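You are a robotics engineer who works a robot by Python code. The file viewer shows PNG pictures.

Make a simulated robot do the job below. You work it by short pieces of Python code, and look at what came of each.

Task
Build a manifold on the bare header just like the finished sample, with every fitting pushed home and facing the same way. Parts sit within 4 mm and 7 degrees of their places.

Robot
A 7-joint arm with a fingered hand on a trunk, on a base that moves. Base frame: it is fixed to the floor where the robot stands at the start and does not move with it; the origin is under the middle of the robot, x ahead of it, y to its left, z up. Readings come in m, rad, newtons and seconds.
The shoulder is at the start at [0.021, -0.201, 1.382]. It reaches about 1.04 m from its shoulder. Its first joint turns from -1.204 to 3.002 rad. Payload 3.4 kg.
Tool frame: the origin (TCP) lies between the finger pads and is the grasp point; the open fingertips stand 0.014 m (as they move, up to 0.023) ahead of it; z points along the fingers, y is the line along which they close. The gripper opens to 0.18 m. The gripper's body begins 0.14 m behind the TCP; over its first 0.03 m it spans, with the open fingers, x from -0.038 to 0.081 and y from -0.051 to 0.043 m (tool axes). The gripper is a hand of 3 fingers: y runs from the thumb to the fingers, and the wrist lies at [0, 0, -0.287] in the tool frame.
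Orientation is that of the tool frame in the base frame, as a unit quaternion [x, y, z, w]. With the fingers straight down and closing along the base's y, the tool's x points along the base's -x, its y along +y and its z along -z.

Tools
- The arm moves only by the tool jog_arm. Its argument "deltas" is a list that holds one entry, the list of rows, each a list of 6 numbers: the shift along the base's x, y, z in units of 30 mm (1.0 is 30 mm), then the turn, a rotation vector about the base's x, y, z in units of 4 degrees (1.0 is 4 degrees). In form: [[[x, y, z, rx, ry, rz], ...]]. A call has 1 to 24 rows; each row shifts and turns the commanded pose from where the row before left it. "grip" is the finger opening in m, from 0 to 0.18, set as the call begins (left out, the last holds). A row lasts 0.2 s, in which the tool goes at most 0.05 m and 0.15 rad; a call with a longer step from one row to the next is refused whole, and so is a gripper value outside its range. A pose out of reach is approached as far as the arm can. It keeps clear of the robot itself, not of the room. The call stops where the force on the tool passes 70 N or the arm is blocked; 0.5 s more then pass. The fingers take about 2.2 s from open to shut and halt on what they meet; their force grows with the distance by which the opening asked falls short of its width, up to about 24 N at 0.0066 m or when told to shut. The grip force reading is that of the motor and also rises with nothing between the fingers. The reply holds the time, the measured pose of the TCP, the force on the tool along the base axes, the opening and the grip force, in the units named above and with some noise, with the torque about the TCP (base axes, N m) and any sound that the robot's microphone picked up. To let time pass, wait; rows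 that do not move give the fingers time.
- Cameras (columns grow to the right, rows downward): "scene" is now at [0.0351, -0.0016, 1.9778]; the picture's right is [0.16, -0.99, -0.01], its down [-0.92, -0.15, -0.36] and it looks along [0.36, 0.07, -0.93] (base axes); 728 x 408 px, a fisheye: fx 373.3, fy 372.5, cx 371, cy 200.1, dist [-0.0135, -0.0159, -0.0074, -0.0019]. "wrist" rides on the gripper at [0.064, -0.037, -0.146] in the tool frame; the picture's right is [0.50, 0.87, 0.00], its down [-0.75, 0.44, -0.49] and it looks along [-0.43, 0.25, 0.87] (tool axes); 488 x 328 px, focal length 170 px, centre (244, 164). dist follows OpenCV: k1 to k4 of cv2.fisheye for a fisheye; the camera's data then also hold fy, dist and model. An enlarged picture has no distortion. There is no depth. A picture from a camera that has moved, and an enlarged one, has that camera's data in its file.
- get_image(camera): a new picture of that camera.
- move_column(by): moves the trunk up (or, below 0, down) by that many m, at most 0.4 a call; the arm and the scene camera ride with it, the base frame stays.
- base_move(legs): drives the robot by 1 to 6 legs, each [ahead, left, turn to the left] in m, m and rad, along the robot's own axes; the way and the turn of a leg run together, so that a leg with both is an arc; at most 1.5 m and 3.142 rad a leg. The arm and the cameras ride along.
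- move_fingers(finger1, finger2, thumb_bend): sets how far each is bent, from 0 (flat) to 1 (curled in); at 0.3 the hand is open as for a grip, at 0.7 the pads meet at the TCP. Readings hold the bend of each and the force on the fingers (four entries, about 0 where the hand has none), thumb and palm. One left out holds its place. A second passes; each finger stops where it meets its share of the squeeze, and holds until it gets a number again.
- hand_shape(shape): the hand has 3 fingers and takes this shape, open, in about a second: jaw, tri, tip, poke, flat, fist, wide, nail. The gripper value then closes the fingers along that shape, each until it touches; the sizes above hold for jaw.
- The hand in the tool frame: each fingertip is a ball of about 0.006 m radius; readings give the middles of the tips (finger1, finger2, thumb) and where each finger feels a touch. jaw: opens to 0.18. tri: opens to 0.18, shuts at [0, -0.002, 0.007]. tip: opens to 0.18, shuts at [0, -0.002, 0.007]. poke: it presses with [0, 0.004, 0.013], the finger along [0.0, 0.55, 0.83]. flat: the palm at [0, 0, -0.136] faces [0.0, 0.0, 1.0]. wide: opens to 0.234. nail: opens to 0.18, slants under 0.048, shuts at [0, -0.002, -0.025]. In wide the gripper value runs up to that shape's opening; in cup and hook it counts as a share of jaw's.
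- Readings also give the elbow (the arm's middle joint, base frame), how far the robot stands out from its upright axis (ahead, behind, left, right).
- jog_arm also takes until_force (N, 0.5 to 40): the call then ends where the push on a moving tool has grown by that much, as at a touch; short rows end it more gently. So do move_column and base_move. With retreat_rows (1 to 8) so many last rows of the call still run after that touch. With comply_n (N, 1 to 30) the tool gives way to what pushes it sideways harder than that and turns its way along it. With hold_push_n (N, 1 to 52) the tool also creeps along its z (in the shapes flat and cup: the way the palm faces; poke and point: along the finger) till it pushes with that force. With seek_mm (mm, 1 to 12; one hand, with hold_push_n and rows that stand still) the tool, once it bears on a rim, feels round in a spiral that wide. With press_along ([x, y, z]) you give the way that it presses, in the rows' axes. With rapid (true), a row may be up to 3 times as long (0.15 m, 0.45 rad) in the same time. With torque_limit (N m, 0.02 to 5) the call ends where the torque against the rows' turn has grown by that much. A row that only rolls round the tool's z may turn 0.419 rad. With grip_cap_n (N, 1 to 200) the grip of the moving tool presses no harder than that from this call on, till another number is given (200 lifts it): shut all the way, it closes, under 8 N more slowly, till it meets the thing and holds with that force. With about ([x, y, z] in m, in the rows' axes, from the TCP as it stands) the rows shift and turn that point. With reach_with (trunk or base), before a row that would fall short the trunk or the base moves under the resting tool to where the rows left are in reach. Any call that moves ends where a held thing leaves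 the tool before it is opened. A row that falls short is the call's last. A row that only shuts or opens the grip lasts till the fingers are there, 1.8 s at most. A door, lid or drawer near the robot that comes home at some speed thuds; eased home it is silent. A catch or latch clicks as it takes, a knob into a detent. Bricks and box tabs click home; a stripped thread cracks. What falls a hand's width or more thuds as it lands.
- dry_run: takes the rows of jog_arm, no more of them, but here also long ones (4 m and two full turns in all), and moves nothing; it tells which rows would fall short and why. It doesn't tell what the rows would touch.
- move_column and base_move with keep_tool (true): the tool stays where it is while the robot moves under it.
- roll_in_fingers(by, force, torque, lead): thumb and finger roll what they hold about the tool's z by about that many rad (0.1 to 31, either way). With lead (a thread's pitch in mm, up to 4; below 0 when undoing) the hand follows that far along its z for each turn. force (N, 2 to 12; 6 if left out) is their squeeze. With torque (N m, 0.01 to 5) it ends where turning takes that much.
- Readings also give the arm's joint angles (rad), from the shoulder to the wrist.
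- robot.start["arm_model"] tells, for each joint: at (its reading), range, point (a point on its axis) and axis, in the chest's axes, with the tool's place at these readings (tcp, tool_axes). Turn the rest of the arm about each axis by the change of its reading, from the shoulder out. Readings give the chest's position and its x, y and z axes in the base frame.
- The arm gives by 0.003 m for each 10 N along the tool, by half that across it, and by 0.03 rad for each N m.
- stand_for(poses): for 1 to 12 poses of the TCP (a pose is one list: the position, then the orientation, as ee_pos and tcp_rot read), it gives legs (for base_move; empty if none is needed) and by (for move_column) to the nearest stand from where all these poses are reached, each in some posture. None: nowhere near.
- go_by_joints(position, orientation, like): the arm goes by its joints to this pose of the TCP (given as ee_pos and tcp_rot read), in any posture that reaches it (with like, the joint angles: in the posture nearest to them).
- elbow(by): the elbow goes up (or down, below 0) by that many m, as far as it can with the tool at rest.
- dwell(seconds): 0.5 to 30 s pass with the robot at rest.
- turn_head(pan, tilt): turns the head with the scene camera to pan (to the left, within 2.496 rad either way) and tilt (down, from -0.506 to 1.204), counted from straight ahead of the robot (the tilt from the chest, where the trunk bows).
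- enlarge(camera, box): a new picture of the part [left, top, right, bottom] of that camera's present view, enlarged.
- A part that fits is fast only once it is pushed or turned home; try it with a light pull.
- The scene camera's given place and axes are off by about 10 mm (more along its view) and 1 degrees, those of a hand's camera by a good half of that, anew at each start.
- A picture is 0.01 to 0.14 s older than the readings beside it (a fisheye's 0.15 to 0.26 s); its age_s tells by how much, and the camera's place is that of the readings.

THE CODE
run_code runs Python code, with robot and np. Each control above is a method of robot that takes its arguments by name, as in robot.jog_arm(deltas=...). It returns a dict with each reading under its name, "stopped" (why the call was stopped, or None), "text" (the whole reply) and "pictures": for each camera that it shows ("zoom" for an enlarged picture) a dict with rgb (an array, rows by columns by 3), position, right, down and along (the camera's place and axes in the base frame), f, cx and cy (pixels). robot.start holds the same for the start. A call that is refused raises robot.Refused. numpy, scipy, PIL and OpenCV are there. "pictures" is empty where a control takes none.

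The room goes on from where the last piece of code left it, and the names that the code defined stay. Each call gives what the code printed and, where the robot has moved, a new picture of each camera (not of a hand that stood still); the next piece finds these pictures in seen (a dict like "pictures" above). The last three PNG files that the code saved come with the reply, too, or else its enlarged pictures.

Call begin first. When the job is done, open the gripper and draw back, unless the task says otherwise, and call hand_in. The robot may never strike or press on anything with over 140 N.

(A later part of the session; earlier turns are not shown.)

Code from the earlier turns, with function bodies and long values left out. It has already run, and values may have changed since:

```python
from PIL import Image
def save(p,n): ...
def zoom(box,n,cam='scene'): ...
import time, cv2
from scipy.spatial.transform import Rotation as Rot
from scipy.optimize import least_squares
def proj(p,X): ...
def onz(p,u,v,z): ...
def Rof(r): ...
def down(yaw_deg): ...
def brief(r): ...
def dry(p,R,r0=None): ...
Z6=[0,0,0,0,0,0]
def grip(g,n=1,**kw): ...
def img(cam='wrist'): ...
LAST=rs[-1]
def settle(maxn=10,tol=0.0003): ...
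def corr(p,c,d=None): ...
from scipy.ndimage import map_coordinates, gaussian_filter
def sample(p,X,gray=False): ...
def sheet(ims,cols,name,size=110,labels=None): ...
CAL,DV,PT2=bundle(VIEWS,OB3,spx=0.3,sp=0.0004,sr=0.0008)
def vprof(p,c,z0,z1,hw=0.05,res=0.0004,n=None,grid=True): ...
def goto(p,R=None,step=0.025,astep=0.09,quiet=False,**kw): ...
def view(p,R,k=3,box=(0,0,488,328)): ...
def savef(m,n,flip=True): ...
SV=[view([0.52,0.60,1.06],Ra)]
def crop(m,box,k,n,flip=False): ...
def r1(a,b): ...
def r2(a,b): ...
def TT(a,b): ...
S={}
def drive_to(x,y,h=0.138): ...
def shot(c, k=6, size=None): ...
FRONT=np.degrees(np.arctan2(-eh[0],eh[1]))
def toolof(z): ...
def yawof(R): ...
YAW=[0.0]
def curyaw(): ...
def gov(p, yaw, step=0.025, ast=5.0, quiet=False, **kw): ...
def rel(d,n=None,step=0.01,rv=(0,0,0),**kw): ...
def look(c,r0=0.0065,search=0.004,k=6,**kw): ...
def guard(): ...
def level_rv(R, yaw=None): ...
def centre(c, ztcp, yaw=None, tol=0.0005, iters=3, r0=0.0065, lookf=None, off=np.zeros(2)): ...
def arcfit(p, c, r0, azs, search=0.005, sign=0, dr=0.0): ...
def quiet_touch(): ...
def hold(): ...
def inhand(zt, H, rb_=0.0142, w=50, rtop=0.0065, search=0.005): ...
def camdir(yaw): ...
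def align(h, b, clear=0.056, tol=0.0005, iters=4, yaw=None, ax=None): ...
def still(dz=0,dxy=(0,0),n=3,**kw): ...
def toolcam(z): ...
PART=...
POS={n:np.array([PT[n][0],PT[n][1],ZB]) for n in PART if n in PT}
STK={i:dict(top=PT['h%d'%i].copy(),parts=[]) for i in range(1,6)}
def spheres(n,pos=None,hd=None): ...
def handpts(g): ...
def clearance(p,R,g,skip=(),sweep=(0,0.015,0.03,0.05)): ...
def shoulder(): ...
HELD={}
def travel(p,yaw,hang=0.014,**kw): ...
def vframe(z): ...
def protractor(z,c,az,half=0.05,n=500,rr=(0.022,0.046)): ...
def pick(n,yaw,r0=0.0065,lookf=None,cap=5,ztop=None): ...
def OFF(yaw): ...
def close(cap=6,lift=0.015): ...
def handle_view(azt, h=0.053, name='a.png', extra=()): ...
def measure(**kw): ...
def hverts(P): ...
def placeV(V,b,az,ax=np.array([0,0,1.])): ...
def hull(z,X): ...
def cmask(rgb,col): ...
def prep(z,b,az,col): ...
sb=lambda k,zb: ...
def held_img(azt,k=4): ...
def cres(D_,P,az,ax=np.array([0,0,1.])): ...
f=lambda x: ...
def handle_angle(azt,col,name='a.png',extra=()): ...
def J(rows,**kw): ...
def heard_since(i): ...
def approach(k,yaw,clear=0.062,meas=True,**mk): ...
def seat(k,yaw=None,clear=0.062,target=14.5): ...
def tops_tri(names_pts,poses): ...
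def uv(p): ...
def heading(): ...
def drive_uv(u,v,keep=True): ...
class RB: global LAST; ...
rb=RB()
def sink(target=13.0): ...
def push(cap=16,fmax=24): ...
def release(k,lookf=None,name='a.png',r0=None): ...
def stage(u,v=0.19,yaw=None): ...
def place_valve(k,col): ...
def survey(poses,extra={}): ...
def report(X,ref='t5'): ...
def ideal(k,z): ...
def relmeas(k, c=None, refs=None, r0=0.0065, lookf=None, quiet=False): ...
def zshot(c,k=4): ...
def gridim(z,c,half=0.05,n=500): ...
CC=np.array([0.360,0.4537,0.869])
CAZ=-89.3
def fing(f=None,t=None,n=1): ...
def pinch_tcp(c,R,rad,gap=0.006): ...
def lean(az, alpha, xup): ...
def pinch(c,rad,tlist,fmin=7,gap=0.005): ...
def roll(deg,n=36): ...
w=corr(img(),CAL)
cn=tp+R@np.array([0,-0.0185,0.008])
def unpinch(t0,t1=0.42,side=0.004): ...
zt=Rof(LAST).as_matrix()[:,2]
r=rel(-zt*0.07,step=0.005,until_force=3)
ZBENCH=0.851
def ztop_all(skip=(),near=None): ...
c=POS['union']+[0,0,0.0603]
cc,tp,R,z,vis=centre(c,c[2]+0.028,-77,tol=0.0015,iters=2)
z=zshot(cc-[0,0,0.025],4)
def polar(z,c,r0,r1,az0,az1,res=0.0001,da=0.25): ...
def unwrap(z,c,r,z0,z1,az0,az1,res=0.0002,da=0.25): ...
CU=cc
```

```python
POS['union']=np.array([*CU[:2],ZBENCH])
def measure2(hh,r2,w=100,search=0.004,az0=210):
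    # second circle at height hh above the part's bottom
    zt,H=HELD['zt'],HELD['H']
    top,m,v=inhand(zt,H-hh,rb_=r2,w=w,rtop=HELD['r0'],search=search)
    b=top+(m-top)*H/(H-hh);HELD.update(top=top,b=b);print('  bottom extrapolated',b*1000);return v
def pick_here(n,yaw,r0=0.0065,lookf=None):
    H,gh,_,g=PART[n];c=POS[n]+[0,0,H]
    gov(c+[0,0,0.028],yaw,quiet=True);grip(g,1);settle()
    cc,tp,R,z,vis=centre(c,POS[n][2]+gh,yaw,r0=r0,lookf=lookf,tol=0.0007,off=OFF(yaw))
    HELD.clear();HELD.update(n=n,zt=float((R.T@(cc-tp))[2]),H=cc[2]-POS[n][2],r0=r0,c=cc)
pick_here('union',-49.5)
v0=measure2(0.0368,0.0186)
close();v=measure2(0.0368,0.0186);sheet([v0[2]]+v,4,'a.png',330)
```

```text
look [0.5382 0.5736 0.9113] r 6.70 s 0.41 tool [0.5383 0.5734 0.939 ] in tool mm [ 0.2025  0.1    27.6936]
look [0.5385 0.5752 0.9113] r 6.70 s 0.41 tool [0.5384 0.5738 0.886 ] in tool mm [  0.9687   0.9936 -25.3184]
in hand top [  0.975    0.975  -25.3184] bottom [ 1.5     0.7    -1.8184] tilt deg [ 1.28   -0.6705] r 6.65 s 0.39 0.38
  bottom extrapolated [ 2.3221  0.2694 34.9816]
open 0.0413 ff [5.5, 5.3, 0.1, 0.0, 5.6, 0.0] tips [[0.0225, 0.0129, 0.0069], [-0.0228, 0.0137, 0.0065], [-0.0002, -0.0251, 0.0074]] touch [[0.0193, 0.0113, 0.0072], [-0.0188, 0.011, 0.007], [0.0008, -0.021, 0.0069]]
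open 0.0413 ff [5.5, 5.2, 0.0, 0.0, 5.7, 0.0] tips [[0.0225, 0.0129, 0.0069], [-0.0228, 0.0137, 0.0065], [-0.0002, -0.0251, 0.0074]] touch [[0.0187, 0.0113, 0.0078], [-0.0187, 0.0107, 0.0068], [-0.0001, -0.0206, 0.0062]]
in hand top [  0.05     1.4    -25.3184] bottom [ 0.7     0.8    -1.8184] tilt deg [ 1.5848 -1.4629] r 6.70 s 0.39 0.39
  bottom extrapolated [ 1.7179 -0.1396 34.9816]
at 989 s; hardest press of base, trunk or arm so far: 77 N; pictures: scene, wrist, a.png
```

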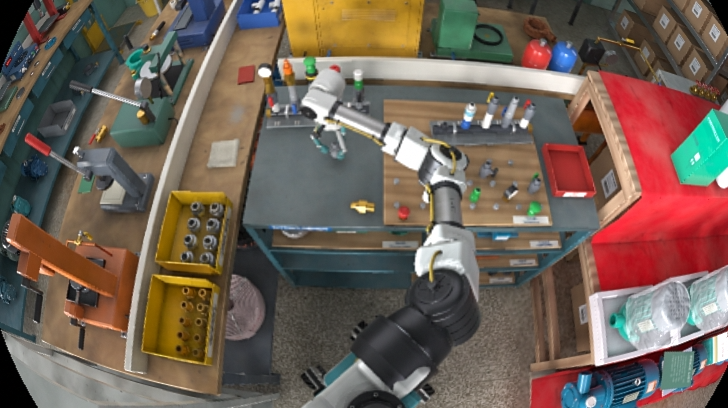

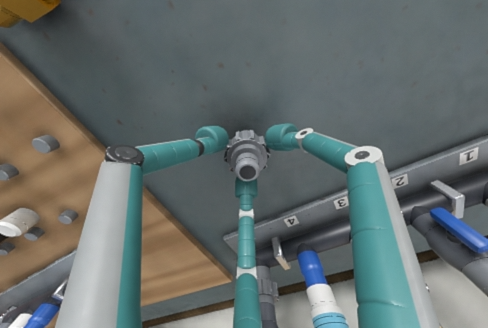

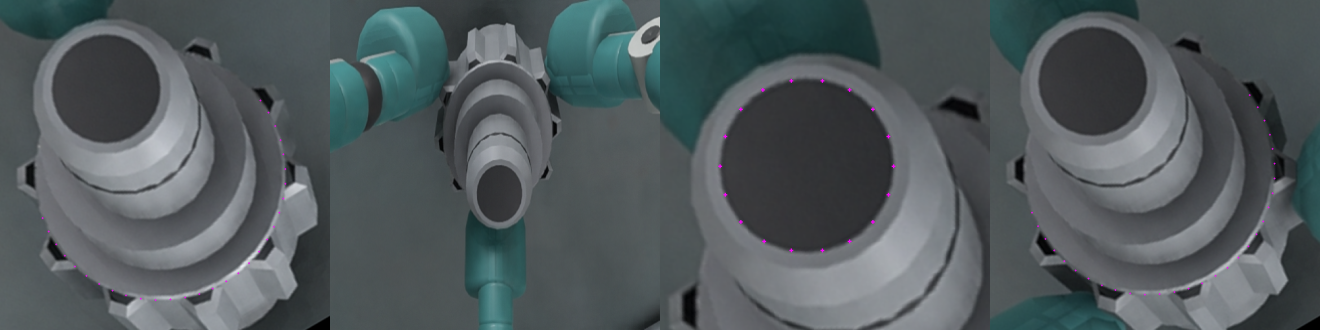

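```python
def debias(bias_deg):
    top,b=HELD['top'],HELD['b'];HELD['b']=b-np.array([*np.radians(bias_deg),0])*HELD['H'];print('  bottom debiased',HELD['b']*1000)
def push(cap=16,fmax=24,pull=True):
    zs=HELD['zs'];grip(0.0,4,grip_cap_n=cap);snap=bool(heard_since(HELD['i0']));out=[]
    for i in range(30):
        r=still(-0.0012);dep=(zs-r['ee_pos'][2])*1000;out.append('%.1f:%.1f'%(dep,r['mean force'][2]))
        snap=any('snap' in x for x in heard_since(HELD['i0']))
        if r['mean force'][2]>(8 if snap else fmax) or np.hypot(*r['mean force'][:2])>7: break
    print('  push',' '.join(out),r['mean force'])
    f=r['mean force'][2];r=still(f*0.0005)
    if snap and pull:
        for i in range(9):
            if r['mean force'][2]<-3: break
            r=still(0.0012)
        print('  pull: depth %.1f'%((zs-r['ee_pos'][2])*1000),r['mean force'])
        for i in range(9):
            r=still(-0.002)
            if r['mean force'][2]>4: break
        print('  again: depth %.1f'%((zs-r['ee_pos'][2])*1000),r['mean force'])
        r=still((r['mean force'][2]-0.5)*0.0005)
    print('snap',snap,r['mean force'])
    return snap
UB=[1.28,-0.67];debias(UB)
gov([0.535,0.57,1.09],-58.7,step=0.02,quiet=True);gov([0.55,0.3,1.09],-58.7,quiet=True)
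drive_uv(-0.10,0.33)
approach(5,-58.7,clear=0.076,meas=False);v=measure2(0.0368,0.0186);debias(UB);sheet(v,3,'b.png',330)
dep=seat(5,-58.7,clear=0.076)
if dep>5 and push(): z=release(5)
```

```text
bottom debiased [ 0.3708  0.5656 34.9816]
base uv [-0.0988  0.3239] head 52.1 shoulder uv [0.0597 0.2014] ee [0.5499, 0.3005, 1.0917] elbow [0.3537, -0.0037, 1.3109]
clearance at seat (0.0283, 'filt')
open 0.0413 ff [5.2, 4.9, 0.1, 0.0, 5.5, 0.0] tips [[0.0239, 0.0127, 0.0075], [-0.0224, 0.0131, 0.0069], [0.0003, -0.0266, 0.0068]] touch [[0.0193, 0.0099, 0.0067], [-0.0189, 0.0108, 0.0074], [0.0, -0.0221, 0.0071]]
in hand top [  0.225    0.75   -25.3184] bottom [ 0.8     0.4    -1.8184] tilt deg [ 1.4019 -0.8533] r 6.65 s 0.44 0.37
  bottom extrapolated [ 1.7004 -0.1481 34.9816]
  bottom debiased [ 0.3533  0.557  34.9816]
look [0.682  0.2235 0.9224] r 6.70 s 0.23 tool [0.6819 0.2236 1.0326] in tool mm [ -0.0392  -0.3981 110.2132]
   err mm [-0.2931 -0.6028  0.7665] deg [-0.1253  0.0162  0.2475]
look [0.682  0.2235 0.9224] r 6.70 s 0.23 tool [0.6818 0.2231 1.0329] in tool mm [  0.3595  -0.0667 110.5152]
   err mm [-0.2135 -0.0917  0.4658] deg [-0.1242  0.0162  0.2548]
depth 14.6 [0.59, 0.11, 0.02]
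  >> heard: snap
  push 15.8:-0.2 15.9:0.9 16.1:4.4 16.3:6.8 17.1:8.6 [-1.2, 0.37, 8.62]
  pull: depth 15.4 [-0.1, 1.07, -4.51]
  again: depth 15.1 [0.4, 1.22, 4.37]
snap True [0.49, 1.56, 2.58]
look [0.6816 0.2236 0.9684] r 6.60 s 0.44 tool [0.6817 0.2218 0.9972] in tool mm [ 1.6742  0.7682 28.773 ]
top off spigot mm [-0.4  0.1]
at 1037 s; hardest press of base, trunk or arm so far: 77 N; pictures: scene, wrist, b.png, a.png
```

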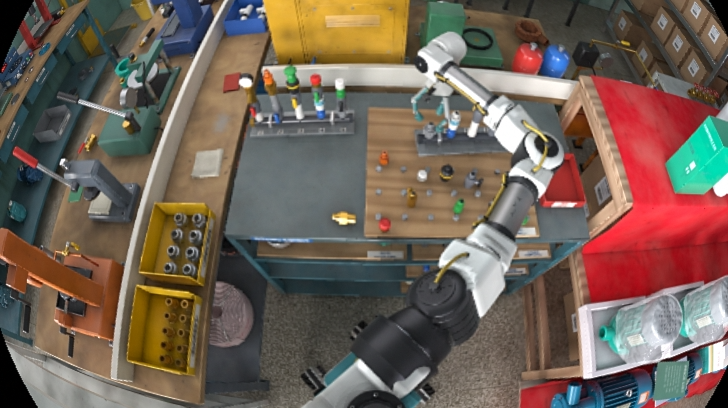

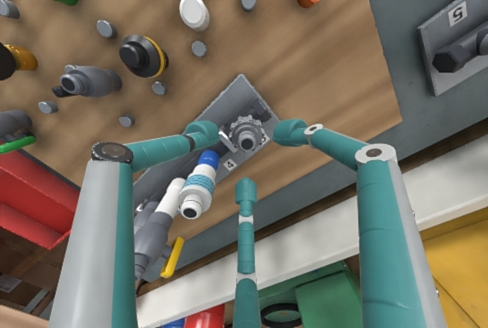

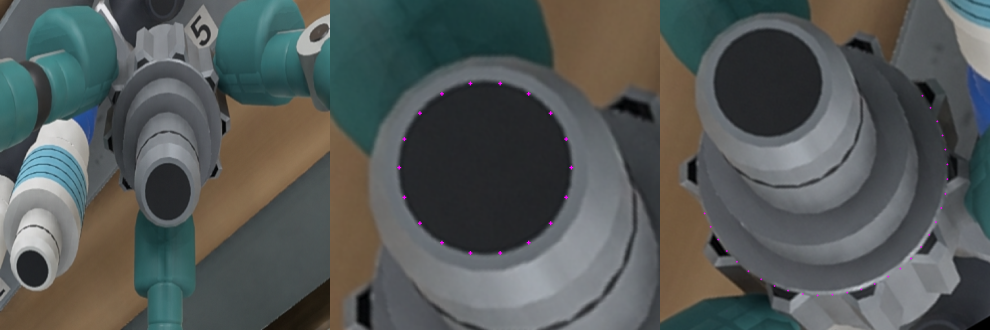

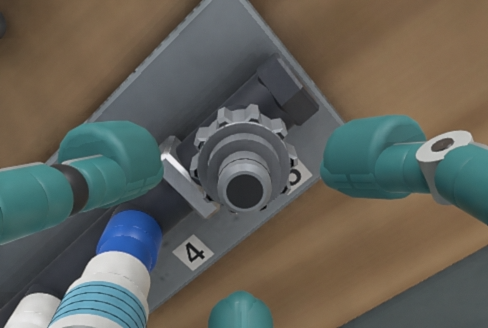

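```python
gov([0.68,0.223,1.1],-58.7,quiet=True);gov([0.5,0.42,1.1],-58.7,quiet=True)
drive_uv(-0.14,0.38)
gov([0.40,0.48,1.02],-89,quiet=True)
for xup in (0,1):
    R_=lean(CAZ,45,xup);print(xup,dry(pinch_tcp(CC,R_,0.0197),R_))
```

```text
base uv [-0.1398  0.3854] head 52.1 shoulder uv [0.0177 0.2581] ee [0.5007, 0.4218, 1.1009] elbow [0.3376, 0.1044, 1.2845]
0 every row is in reach
fingertips at the last pose, as now bent (base frame): [[0.403, 0.475, 0.849], [0.404, 0.433, 0.891], [0.352, 0.453, 0.87]]
1 would fall short: row 3, 4, 5, 6 (row 3: joint 6, 7 at its end (1 is at the shoulder); short by 0.021 m and 0.419 rad; another posture of the arm reaches the last pose; with reach_with the robot looks for a place from which the rows are in reach)
fingertips at the last pose, as now bent (base frame): [[0.318, 0.431, 0.891], [0.318, 0.474, 0.849], [0.37, 0.454, 0.87]]
at 1050 s; hardest press of base, trunk or arm so far: 77 N; pictures: scene, wrist
```

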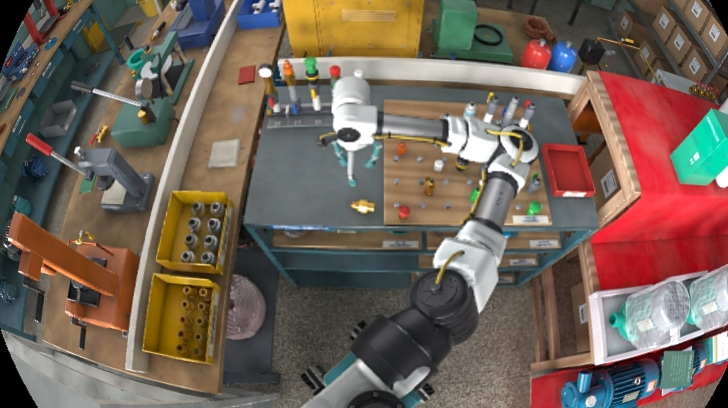

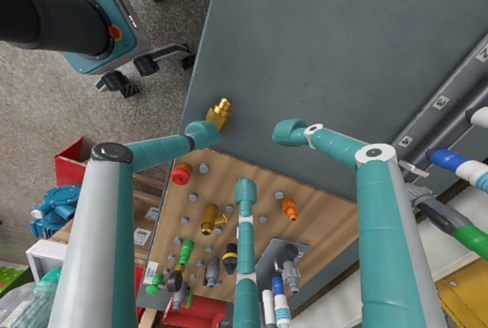

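```python
J([Z6],grip_cap_n=12);fing(0.695,0.45,n=2)
R1=lean(CAZ,45,0);p=pinch_tcp(CC,R1,0.0197);zt=R1.as_matrix()[:,2]
goto(p-zt*0.05+[0,0,0.05],R1,astep=0.06);print(LAST['joint angles'],LAST['elbow']);goto(p-zt*0.045,R1,step=0.01);settle();print(LAST['joint angles'],LAST['elbow'])
z=zshot(CC,3);tp,R=toolof(z);print(R.T@(CC-tp))
im=z['rgb'].copy()
def hexpts(c,az):
    a=np.radians(az);s=np.array([np.cos(a),np.sin(a),0]);n=np.array([-s[1],s[0],0])
    return np.array([c+s*k*0.0108+0.0197*(n*np.cos(t)+np.array([0,0,1])*np.sin(t)) for k in(-1,1) for t in np.radians(np.arange(0,360,60))])
for u,v_ in proj(z,hexpts(CC,CAZ)): cv2.circle(im,(int(round(u)),int(round(v_))),2,(255,0,255),-1)
Image.fromarray(im).resize((976,656)).save('a.png')
```

```text
fing [0.69, 0.69, 0.45] [0.0, 0.0, 0.0, 0.1, 0.1, 0.0] [[0.008, 0.0052, 0.0064], [-0.0084, 0.0045, 0.0072], [0.0, -0.0622, 0.0069]] None
t 1056.7 pos [0.3861 0.4947 0.9619] z [ 0.0014 -0.7068 -0.7075] yaw -89.7 F [-0.4, 0.0, -0.1] open 0.0524 gf 0.1 stop None
[1.571, 0.744, -1.892, 1.62, 1.71, -2.012, 1.794] [0.3572, 0.3507, 1.2951]
t 1058.5 pos [0.3858 0.4915 0.9066] z [ 0.0138 -0.7102 -0.7039] yaw -89.0 F [-1.0, 0.1, -0.4] open 0.0524 gf 0.1 stop None
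[1.581, 0.677, -2.068, 1.567, 1.723, -1.848, 1.768] [0.3472, 0.3751, 1.2893]
[ 0.0002 -0.0241  0.0514]
at 1059 s; hardest press of base, trunk or arm so far: 77 N; pictures: scene, wrist, a.png
```

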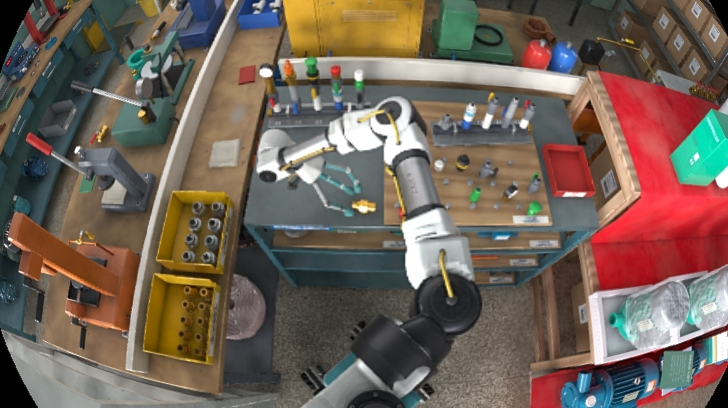

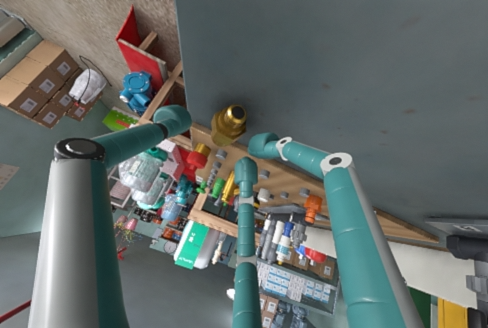

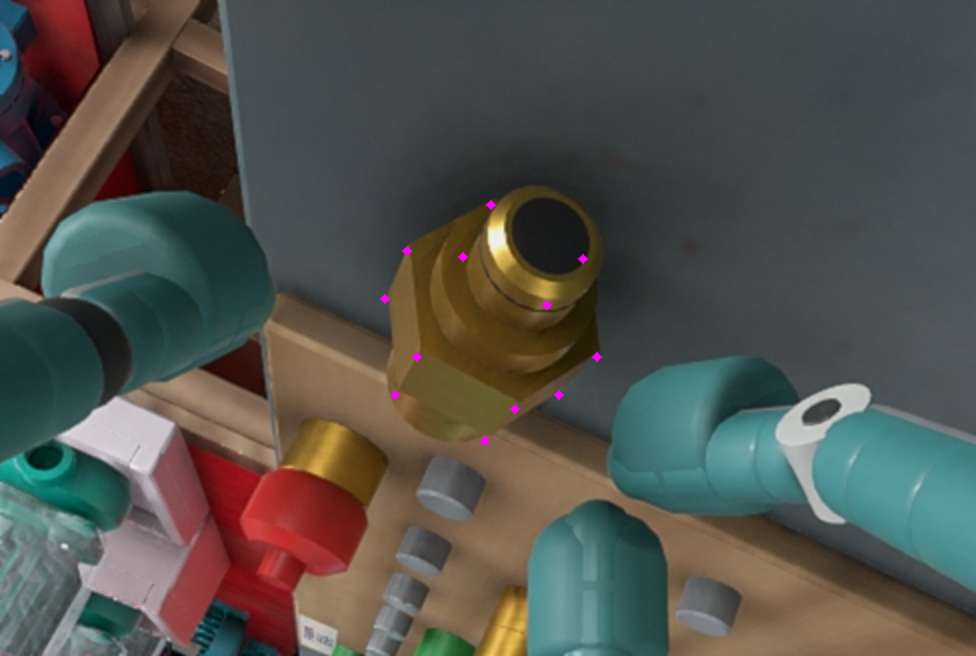

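```python
z0=pinch(CC,0.0197,(0.49,0.51,0.53,0.545,0.56,0.58),gap=0.006,fmin=7.5)
z1=zshot(CC,3)
r=rel([0,0,0.025],step=0.003);settle();hold();print(still(n=6)['mean force'])
z2=zshot(CC+[0,0,0.025],3);Image.fromarray(np.hstack([z0['rgb'],z1['rgb'],z2['rgb']])).save('a.png')
```

```text
t 1063.4 pos [0.3865 0.4605 0.8742] z [ 0.0164 -0.7101 -0.7039] yaw -88.9 F [-0.6, -0.2, -0.3] open 0.0524 gf 0.0 stop None
open 0.0524 ff [0.0, 0.0, 0.0, 0.1, 0.1, 0.0] tips [[0.008, 0.0052, 0.0064], [-0.0084, 0.0045, 0.0072], [0.0, -0.0622, 0.0069]] touch None
in tool [-0.0006 -0.0264  0.0073]
fing [0.69, 0.69, 0.49] [0.1, 0.1, 0.0, 0.0, 0.0, 0.1] [[0.007, 0.0046, 0.0071], [-0.0084, 0.0045, 0.0072], [0.0004, -0.0534, 0.0064]] None
fing [0.69, 0.69, 0.51] [0.1, 0.0, 0.0, 0.0, 0.0, 0.0] [[0.007, 0.0046, 0.0071], [-0.0084, 0.0045, 0.0072], [-0.0005, -0.0486, 0.0068]] None
fing [0.69, 0.69, 0.54] [1.3, 0.0, 0.0, 0.0, 0.8, 0.0] [[0.0081, 0.0022, 0.0078], [-0.0084, 0.0045, 0.0072], [0.0002, -0.0454, 0.0081]] [[0.006, -0.0019, 0.0064], None, [0.0015, -0.04, 0.0102]]
fing [0.68, 0.69, 0.55] [2.5, 1.5, 0.1, 0.0, 2.6, 0.1] [[0.0075, 0.0062, 0.0077], [-0.0079, 0.0039, 0.0077], [0.0009, -0.0405, 0.0075]] [[0.0062, 0.0017, 0.0058], [-0.0062, -0.0004, 0.0104], [0.0016, -0.0369, 0.0085]]
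fing [0.68, 0.69, 0.55] [6.1, 0.6, 0.0, 0.0, 7.3, 0.1] [[0.0084, 0.006, 0.0079], [-0.008, 0.0054, 0.0071], [-0.0007, -0.0388, 0.0072]] [[0.0073, 0.0023, 0.0063], [-0.0058, 0.0001, 0.0088], [0.001, -0.0359, 0.007]]
fing [0.68, 0.69, 0.56] [5.8, 2.2, 0.0, 0.1, 8.2, 0.0] [[0.0084, 0.006, 0.0079], [-0.0069, 0.0053, 0.0089], [-0.0004, -0.0391, 0.0083]] [[0.0066, 0.0022, 0.0061], [-0.0059, 0.0005, 0.0105], [0.0011, -0.0364, 0.0086]]
open 0.0293 ff [5.1, 0.4, 0.1, 0.0, 4.8, 0.1] tips [[0.0086, 0.0081, 0.008], [-0.0069, 0.0053, 0.0089], [0.0005, -0.0351, 0.0072]] touch [[0.0078, 0.0049, 0.0064], [-0.0045, 0.0001, 0.0104], [0.0009, -0.031, 0.0078]]
[0.04, -0.04, -1.7]
at 1077 s; hardest press of base, trunk or arm so far: 77 N; pictures: scene, wrist, a.png
```

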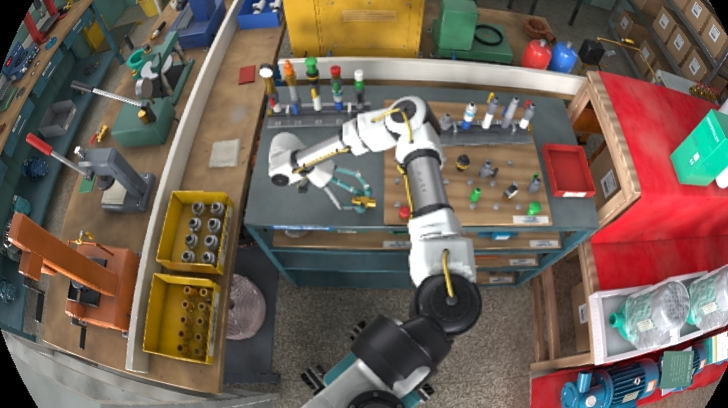

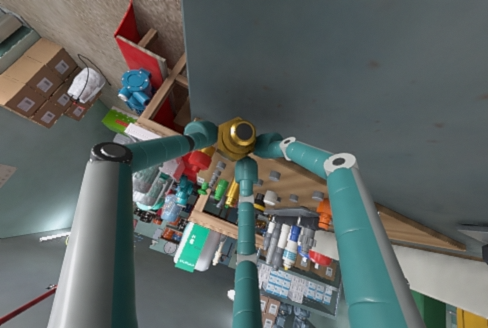

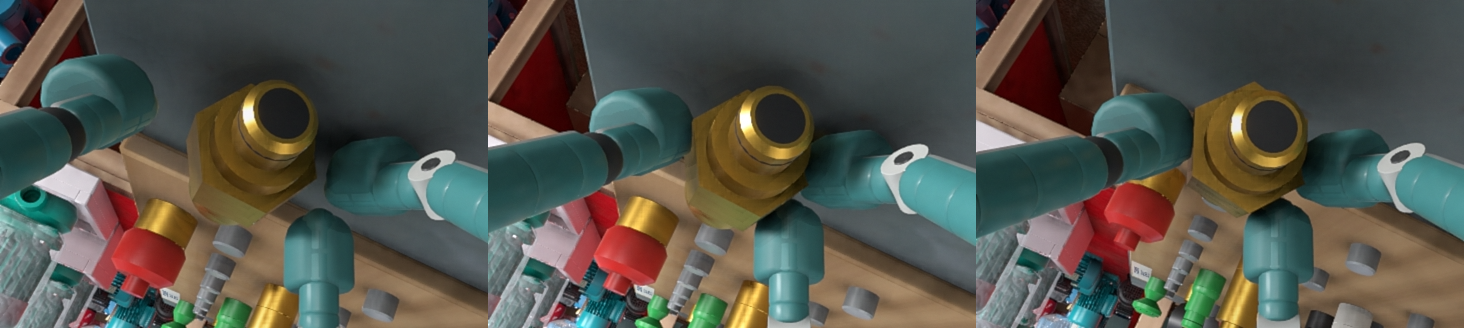

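```python
fing(t=0.6);fing(t=0.62);settle();hold()
w=corr(img(),CAL);tp,R=toolof(w);cn=tp+R@np.array([0,-0.014,0.008]);z=zshot(cn,5);print(cn)
Image.fromarray(z['rgb']).resize((976,656),Image.BICUBIC).save('a.png')
sc=img('scene');u,v_=proj(sc,cn)[0];zs_=zoom([u-30,v_-30,u+30,v_+30],'b.png')
```

```text
fing [0.66, 0.69, 0.59] [5.0, 0.8, 0.0, 0.1, 5.0, 0.0] [[0.0102, 0.0101, 0.0067], [-0.0082, 0.005, 0.0071], [0.0, -0.0325, 0.0074]] [[0.0087, 0.006, 0.0075], [-0.0065, 0.0012, 0.0097], [0.0022, -0.029, 0.0092]]
fing [0.65, 0.69, 0.61] [3.2, 3.3, 0.0, 0.0, 6.1, 0.1] [[0.0122, 0.013, 0.0082], [-0.007, 0.0066, 0.0074], [-0.0007, -0.029, 0.0073]] [[0.0103, 0.0099, 0.0078], [-0.0047, 0.0018, 0.01], [0.0024, -0.0248, 0.0082]]
open 0.029 ff [3.2, 3.4, 0.0, 0.1, 6.0, 0.0] tips [[0.0122, 0.013, 0.0082], [-0.007, 0.0053, 0.0073], [-0.0007, -0.029, 0.0073]] touch [[0.0106, 0.0087, 0.0079], [-0.0058, 0.002, 0.0085], [0.0023, -0.0246, 0.0078]]
[0.3665 0.4533 0.8934]
at 1080 s; hardest press of base, trunk or arm so far: 77 N; pictures: scene, wrist, a.png, b.png
```

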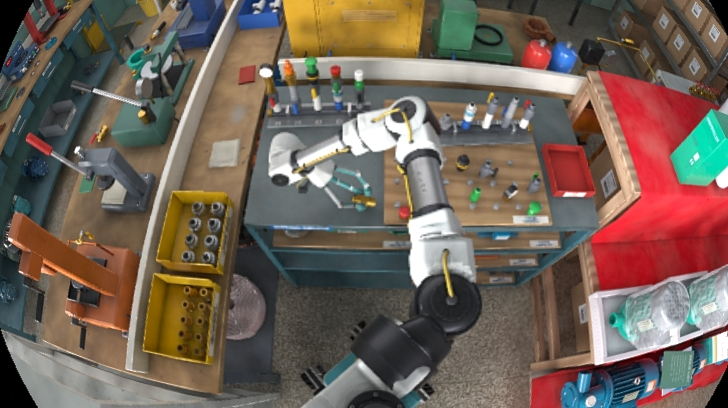

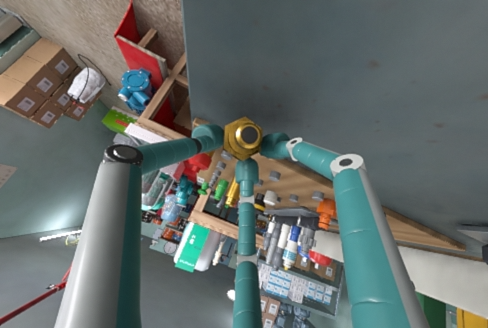

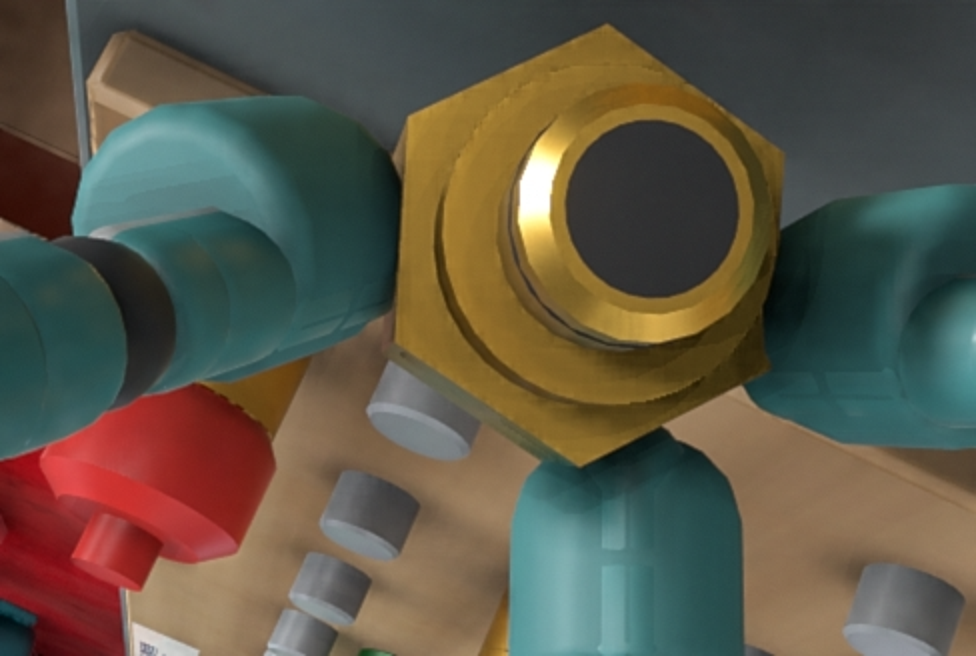

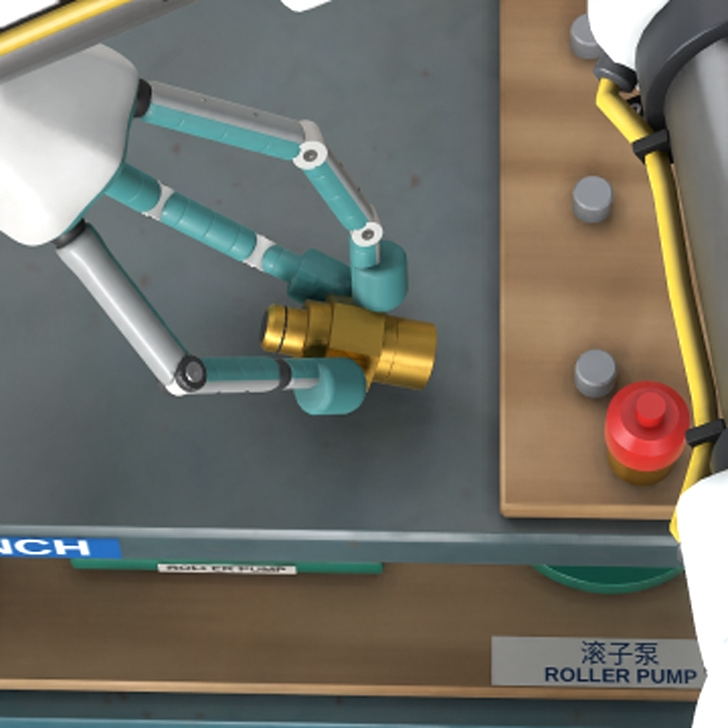

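```python
def check_pose(z,corners,topc,x0):
    q=toolcam(z)
    M=np.array([[0.0197*np.cos(t),0.0197*np.sin(t),0.046] for t in np.radians(np.arange(0,360,60))]+[[0,0,0.0697]])
    obs=np.array(list(corners)+[topc],float);best=None
    for flip in (1,-1):
        o=np.vstack([obs[:6][::flip],obs[6:]])
        for a in range(0,360,60):
            R0=Rot.align_vectors([x0],[[0,0,1]])[0]*Rot.from_euler('z',a,degrees=True)
            f=lambda x:(proj(q,Rot.from_rotvec(x[3:]).apply(M)+x[:3])-o).ravel()
            s=least_squares(f,[*(np.array([0,-0.01,0.008])-np.array(x0)*0.035),*R0.as_rotvec()])
            if best is None or s.cost<best.cost: best=s
    ax=Rot.from_rotvec(best.x[3:]).apply([0,0,1]);print('rms',np.sqrt(np.mean(best.fun**2)),'bottom',best.x[:3]*1000,'axis up',ax,'hex centre',(best.x[:3]+ax*0.035)*1000)
    return best.x[:3],ax
cb,cax=check_pose(z,(np.array([(607,25),(783,153),(768,370),(582,465),(395,343),(408,115)])-0.5)/2,(np.array([652,209])-0.5)/2,[0.6,-0.1,-0.8])
print('world axis now',R@cax)
# target: a left-leaning hand that makes the axis vertical
Rb=lean(80,np.degrees(np.arctan2(cax[0],-cax[2])),1)
a=Rb.apply(cax);rv=np.cross(a,[0,0,1.]);R2=Rot.from_rotvec(rv/np.linalg.norm(rv)*np.arcsin(np.linalg.norm(rv)))*Rb;print(R2.as_matrix(),R2.apply(cax))
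print(dry([0.45,0.55,0.93],R2))
```

```text
rms 0.4710918195340223 bottom [-8.6364 -7.6865 42.8388] axis up [ 0.4899 -0.0601 -0.8697] hex centre [ 8.5096 -9.791  12.3989]
world axis now [-0.0767  0.9618  0.2627]
[[ 0.1804  0.983   0.0336]
 [ 0.8529 -0.1733  0.4924]
 [ 0.4899 -0.0601 -0.8697]] [ 0. -0.  1.]
every row is in reach
fingertips at the last pose, as now bent (base frame): [[0.465, 0.562, 0.928], [0.454, 0.547, 0.92], [0.421, 0.559, 0.925]]
at 1080 s; hardest press of base, trunk or arm so far: 77 N; pictures: scene, wrist
```

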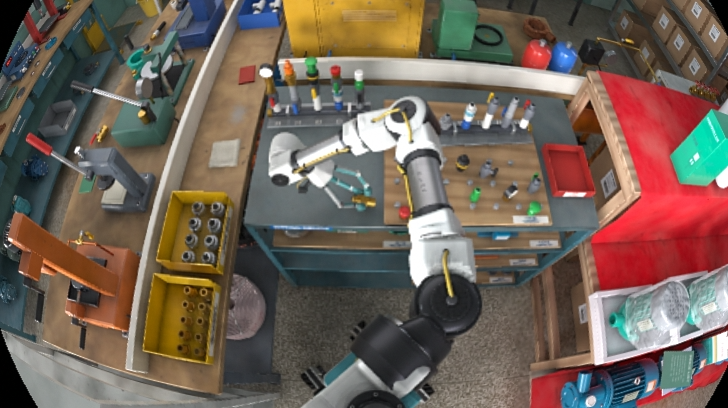

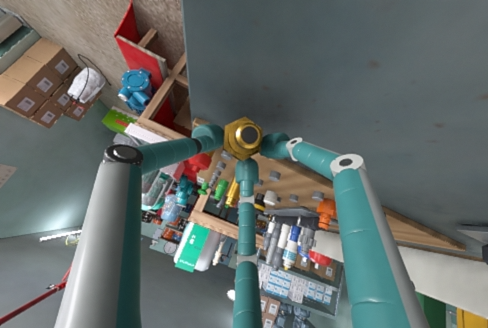

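```python
goto([0.41,0.50,0.915],R1,step=0.008);hold()
goto([0.45,0.55,0.915],R2,step=0.008,astep=0.045);settle();hold();print(LAST['joint angles'],LAST['elbow'])
w=corr(img(),CAL);tp,R=toolof(w);cn=tp+R@np.array([0,-0.014,0.008]);z=zshot(cn,5);print(cn)
Image.fromarray(z['rgb']).resize((976,656),Image.BICUBIC).save('a.png')
```

```text
t 1082.0 pos [0.4109 0.4985 0.9139] z [ 0.0093 -0.7089 -0.7052] yaw -89.2 F [0.1, -0.3, -1.3] open 0.029 gf 6.0 stop None
open 0.029 ff [3.2, 3.4, 0.0, 0.1, 5.9, 0.0] tips [[0.0122, 0.013, 0.0082], [-0.007, 0.0053, 0.0073], [-0.0007, -0.029, 0.0073]] touch [[0.0107, 0.0095, 0.0077], [-0.005, 0.0015, 0.0084], [0.0017, -0.0248, 0.0083]]
t 1089.9 pos [0.4474 0.5504 0.9139] z [ 0.0259  0.491  -0.8708] yaw -99.8 F [0.4, 0.5, -0.6] open 0.0285 gf 6.4 stop None
open 0.0285 ff [3.2, 3.4, 0.1, 0.0, 6.0, 0.1] tips [[0.0121, 0.0146, 0.008], [-0.0082, 0.005, 0.0082], [-0.0001, -0.0285, 0.0083]] touch [[0.0101, 0.009, 0.0083], [-0.0064, 0.001, 0.0092], [0.0007, -0.025, 0.008]]
[1.463, 1.452, -1.855, 2.044, 1.344, -0.709, 1.738] [0.3262, 0.0837, 1.2944]
[0.4351 0.5569 0.9085]
at 1091 s; hardest press of base, trunk or arm so far: 77 N; pictures: scene, wrist, a.png
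```

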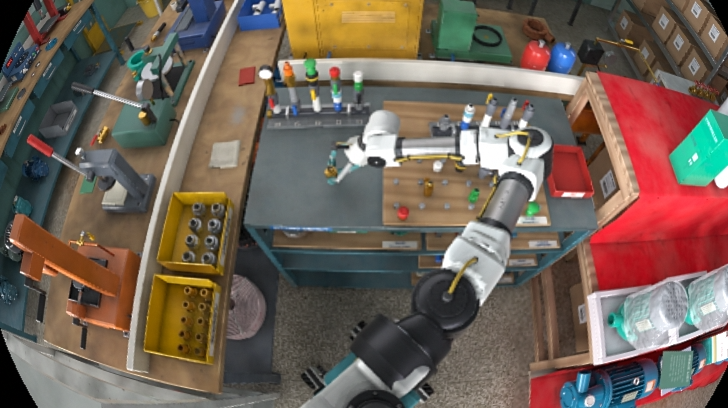

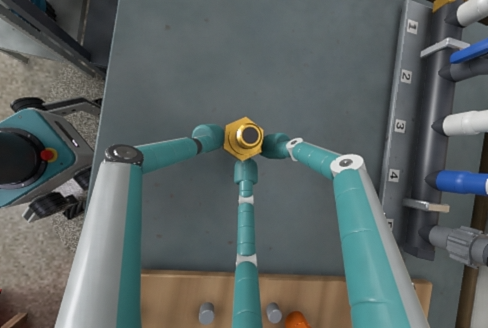

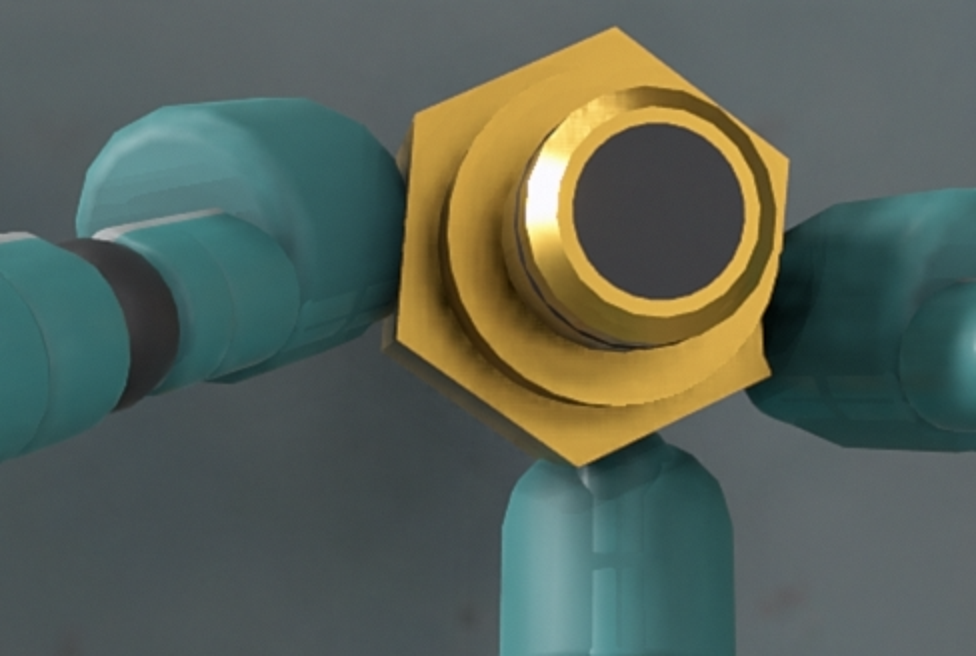

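```python
r=rel([0,0,-0.012],step=0.003,until_force=3);r=rel([0,0,-0.018],step=0.001,until_force=3);r=still();print(r['ee_pos'],r['mean force']);hold();print(LAST['bend'])
b=LAST['bend']
if r['mean force'][2]>-0.8:
    for dd in (0.005,0.02,0.05,0.1):
        r=rb.move_fingers(finger1=b[0]-dd,finger2=b[1]-dd,thumb_bend=b[2]-dd);print(r['bend'],r['finger forces'])
    settle();z=zshot(cn-[0,0,0.02],4);save(z,'a.png')
```

```text
!! jog_arm stopped in row 14: the force on the tool changed by as much as was ask
[0.4486, 0.5508, 0.8933] [-0.72, -0.52, 0.09]
open 0.0285 ff [2.9, 4.4, 0.0, 0.1, 6.5, 0.0] tips [[0.014, 0.0148, 0.0089], [-0.008, 0.0063, 0.008], [0.0001, -0.0269, 0.0072]] touch [[0.0109, 0.0115, 0.0072], [-0.0054, 0.0028, 0.0103], [0.0016, -0.0236, 0.0076]]
[0.64, 0.68, 0.61]
[0.63, 0.67, 0.6] [1.8, 0.0, 0.1, 0.0, 1.6, 0.0]
[0.62, 0.66, 0.59] [0.0, 0.1, 0.0, 0.1, 0.1, 0.1]
[0.59, 0.63, 0.56] [0.1, 0.0, 0.1, 0.1, 0.1, 0.1]
[0.54, 0.57, 0.52] [0.0, 0.0, 0.1, 0.0, 0.0, 0.0]
at 1102 s; hardest press of base, trunk or arm so far: 77 N; pictures: scene, wrist, a.png
```

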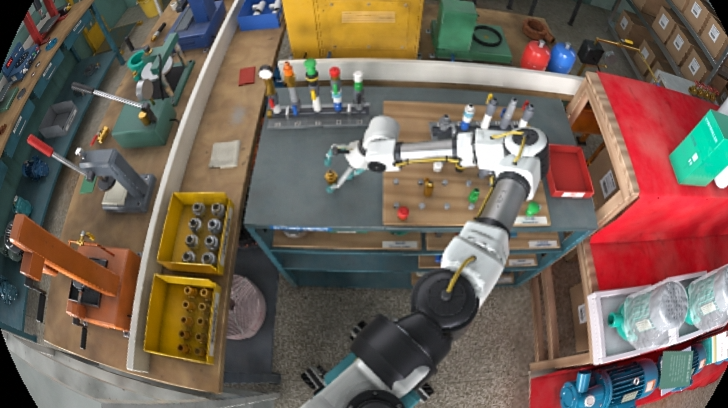

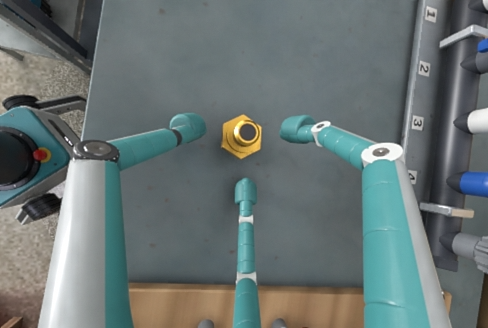

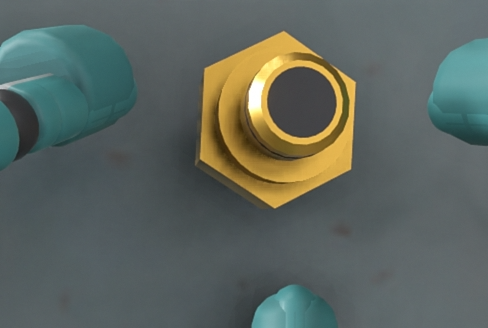

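```python
c=onz(z,301,101,ZBENCH+0.0697);print(c)
cs=np.array([onz(z,u,v_,ZBENCH+0.046) for u,v_ in [(284,31),(357,82),(352,169),(276,208),(200,159),(204,69)]]);m=cs.mean(0)
an=np.degrees(np.arctan2(*(cs-m)[:,1::-1].T));HEXC=np.degrees(np.angle(np.exp(1j*np.radians(an*6)).mean()))/6;print(m,np.linalg.norm(cs-m,axis=1),an,HEXC)
r=rel([0,0,0.075],step=0.006,until_force=3);assert not r['stopped']
PART['check']=(0.0697,0.0415,0.0197,0.056);POS['check']=np.array([*m[:2],ZBENCH])
# fingers (yaw-90, +30, +150) must sit on flats: yaw-90 = HEXC+30 mod 60
yp=HEXC-60 if abs(HEXC-60+77)<30 else HEXC-120;print('pick yaw',yp)
goto([m[0],m[1],0.98],down(yp),astep=0.07);YAW[0]=yp;grip(0.06,2,grip_cap_n=8)
for y in FRONT+np.array([-120,-60,0,60]): print(y,clearance(STK[2]['top']+[0,0,0.027],down(y),0.056,skip=['check','glong','bvalve']))
pick_here('check',yp)
v0=measure();sheet(v0,3,'a.png',330)
```

```text
[0.4391 0.5683 0.9207]
[0.4393 0.5679 0.897 ] [0.0199 0.0201 0.02   0.0198 0.02   0.02  ] [ 104.0392   43.5644  -16.0562  -75.8373 -136.4806  164.3963] -16.062365991987075
pick yaw -76.06236599198708
t 1108.2 pos [0.4379 0.5679 0.9795] z [ 0.0012  0.0016 -1.    ] yaw -76.2 F [0.0, 0.6, -0.1] open 0.0635 gf 0.2 stop None
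-106.72765285687828 (0.0499, 'yvalve')
-46.72765285687828 (0.0298, 'yvalve')
13.272347143121724 (0.0499, 'yvalve')
73.27234714312172 (0.0298, 'yvalve')
look [0.4401 0.5668 0.9207] r 6.70 s 0.43 tool [0.4408 0.567  0.9489] in tool mm [-0.0611 -0.7756 28.1854]
look [0.4386 0.5677 0.9207] r 6.65 s 0.42 tool [0.4384 0.5663 0.8922] in tool mm [  1.3688   0.5298 -28.4995]
in hand top [  1.375    0.5    -28.4995] bottom [ 1.5     0.3    41.2005] tilt deg [ 0.1028 -0.1644] r 6.65 s 0.41 0.32
at 1116 s; hardest press of base, trunk or arm so far: 77 N; pictures: scene, wrist, a.png
```

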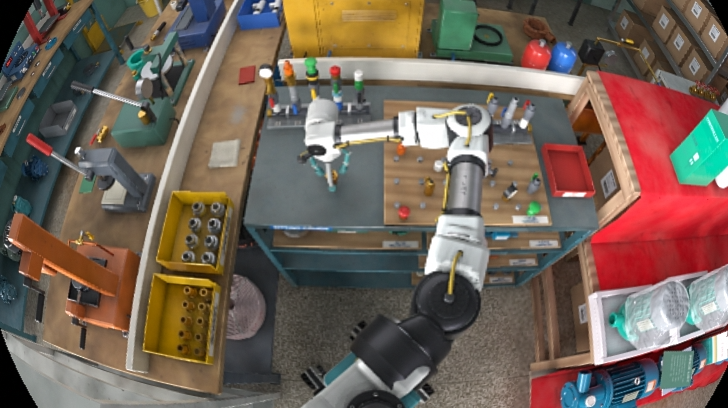

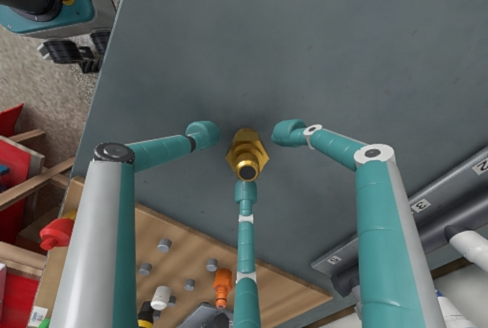

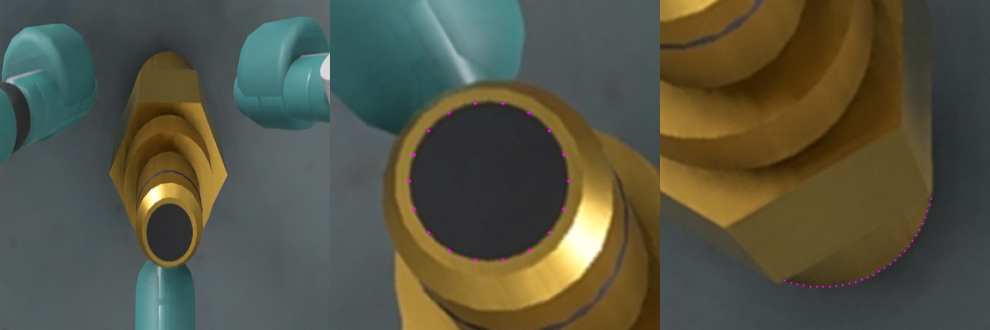

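```python
close(cap=8);v=measure(w=40)
def hexangle(h,rad,name='c.png'):
    top,b=HELD['top'],HELD['b'];w0=corr(img(),CAL);tp,R=toolof(w0);cen=b+(top-b)*h/HELD['H']
    z=shot(tp+R@cen,5);q,D=vframe(z);cen=D@cen
    g=gaussian_filter(np.log(q['rgb'].astype(float)+10),(1,1,0));G=[np.gradient(g[...,k]) for k in range(3)];sc=[]
    angs=np.arange(-30,30,0.5)
    for a in angs:
        V=np.array([cen+rad*np.array([np.cos(t),np.sin(t),0]) for t in np.radians(a+np.arange(0,420,60))]);U=proj(q,V);tot=[]
        for i in range(6):
            t=np.linspace(0.05,0.95,30)[:,None];P=U[i]*(1-t)+U[i+1]*t;e=U[i+1]-U[i];nr=np.array([e[1],-e[0]])/np.linalg.norm(e)
            tot.append(np.sqrt(np.sqrt(sum((map_coordinates(gx,P.T[::-1],order=1)*nr[0]+map_coordinates(gy,P.T[::-1],order=1)*nr[1])**2 for gy,gx in G))).mean())
        sc.append(np.mean(tot))
    a=angs[np.argmax(sc)];im=q['rgb'].copy()
    for u,v_ in proj(q,np.array([cen+rad*np.array([np.cos(t),np.sin(t),0]) for t in np.radians(a+np.arange(0,360,60))])): cv2.circle(im,(int(round(u)),int(round(v_))),2,(255,0,255),-1)
    Image.fromarray(im).save(name);print('hex vertex at',a,'rel. to yaw');return a
gov([0.44,0.56,1.14],-106.7,quiet=True);gov([0.56,0.25,1.14],-106.7,quiet=True)
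drive_uv(-0.06,0.19)
v=approach(2,-106.7,clear=0.066,w=40);a=hexangle(0.046,0.0199);sheet(v,3,'b.png',330)
```

```text
open 0.0321 ff [4.9, 4.9, 0.0, 0.0, 5.5, 0.1] tips [[0.02, 0.0118, 0.0075], [-0.0181, 0.0106, 0.0064], [0.0003, -0.0212, 0.0065]] touch [[0.0148, 0.0093, 0.0066], [-0.0159, 0.0084, 0.0069], [0.0001, -0.0164, 0.0079]]
open 0.0307 ff [7.1, 6.6, 0.0, 0.0, 7.6, 0.0] tips [[0.019, 0.0102, 0.007], [-0.0181, 0.0106, 0.0064], [0.0001, -0.02, 0.0063]] touch [[0.0157, 0.0092, 0.0072], [-0.0151, 0.0086, 0.0067], [-0.0005, -0.0159, 0.0069]]
in hand top [  1.45     1.425  -28.4995] bottom [ 1.1     0.4    41.2005] tilt deg [-0.2877 -0.8426] r 6.60 s 0.41 0.31
base uv [-0.0595  0.1894] head 52.0 shoulder uv [0.096  0.0623] ee [0.5591, 0.2498, 1.1401] elbow [0.437, -0.0864, 1.3313]
clearance at seat (0.0491, 'yvalve')
open 0.0299 ff [7.3, 7.0, 0.0, 0.0, 7.3, 0.0] tips [[0.0185, 0.0112, 0.0072], [-0.0179, 0.0107, 0.0068], [-0.0003, -0.0209, 0.0064]] touch [[0.0161, 0.0087, 0.007], [-0.0147, 0.0096, 0.0066], [0.0001, -0.0158, 0.0077]]
in hand top [  1.3      0.825  -28.4995] bottom [ 1.5     1.     41.2005] tilt deg [0.1644 0.1439] r 6.65 s 0.36 0.31
hex vertex at 0.0 rel. to yaw
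at 1141 s; hardest press of base, trunk or arm so far: 77 N; pictures: scene, wrist, c.png, b.png
```

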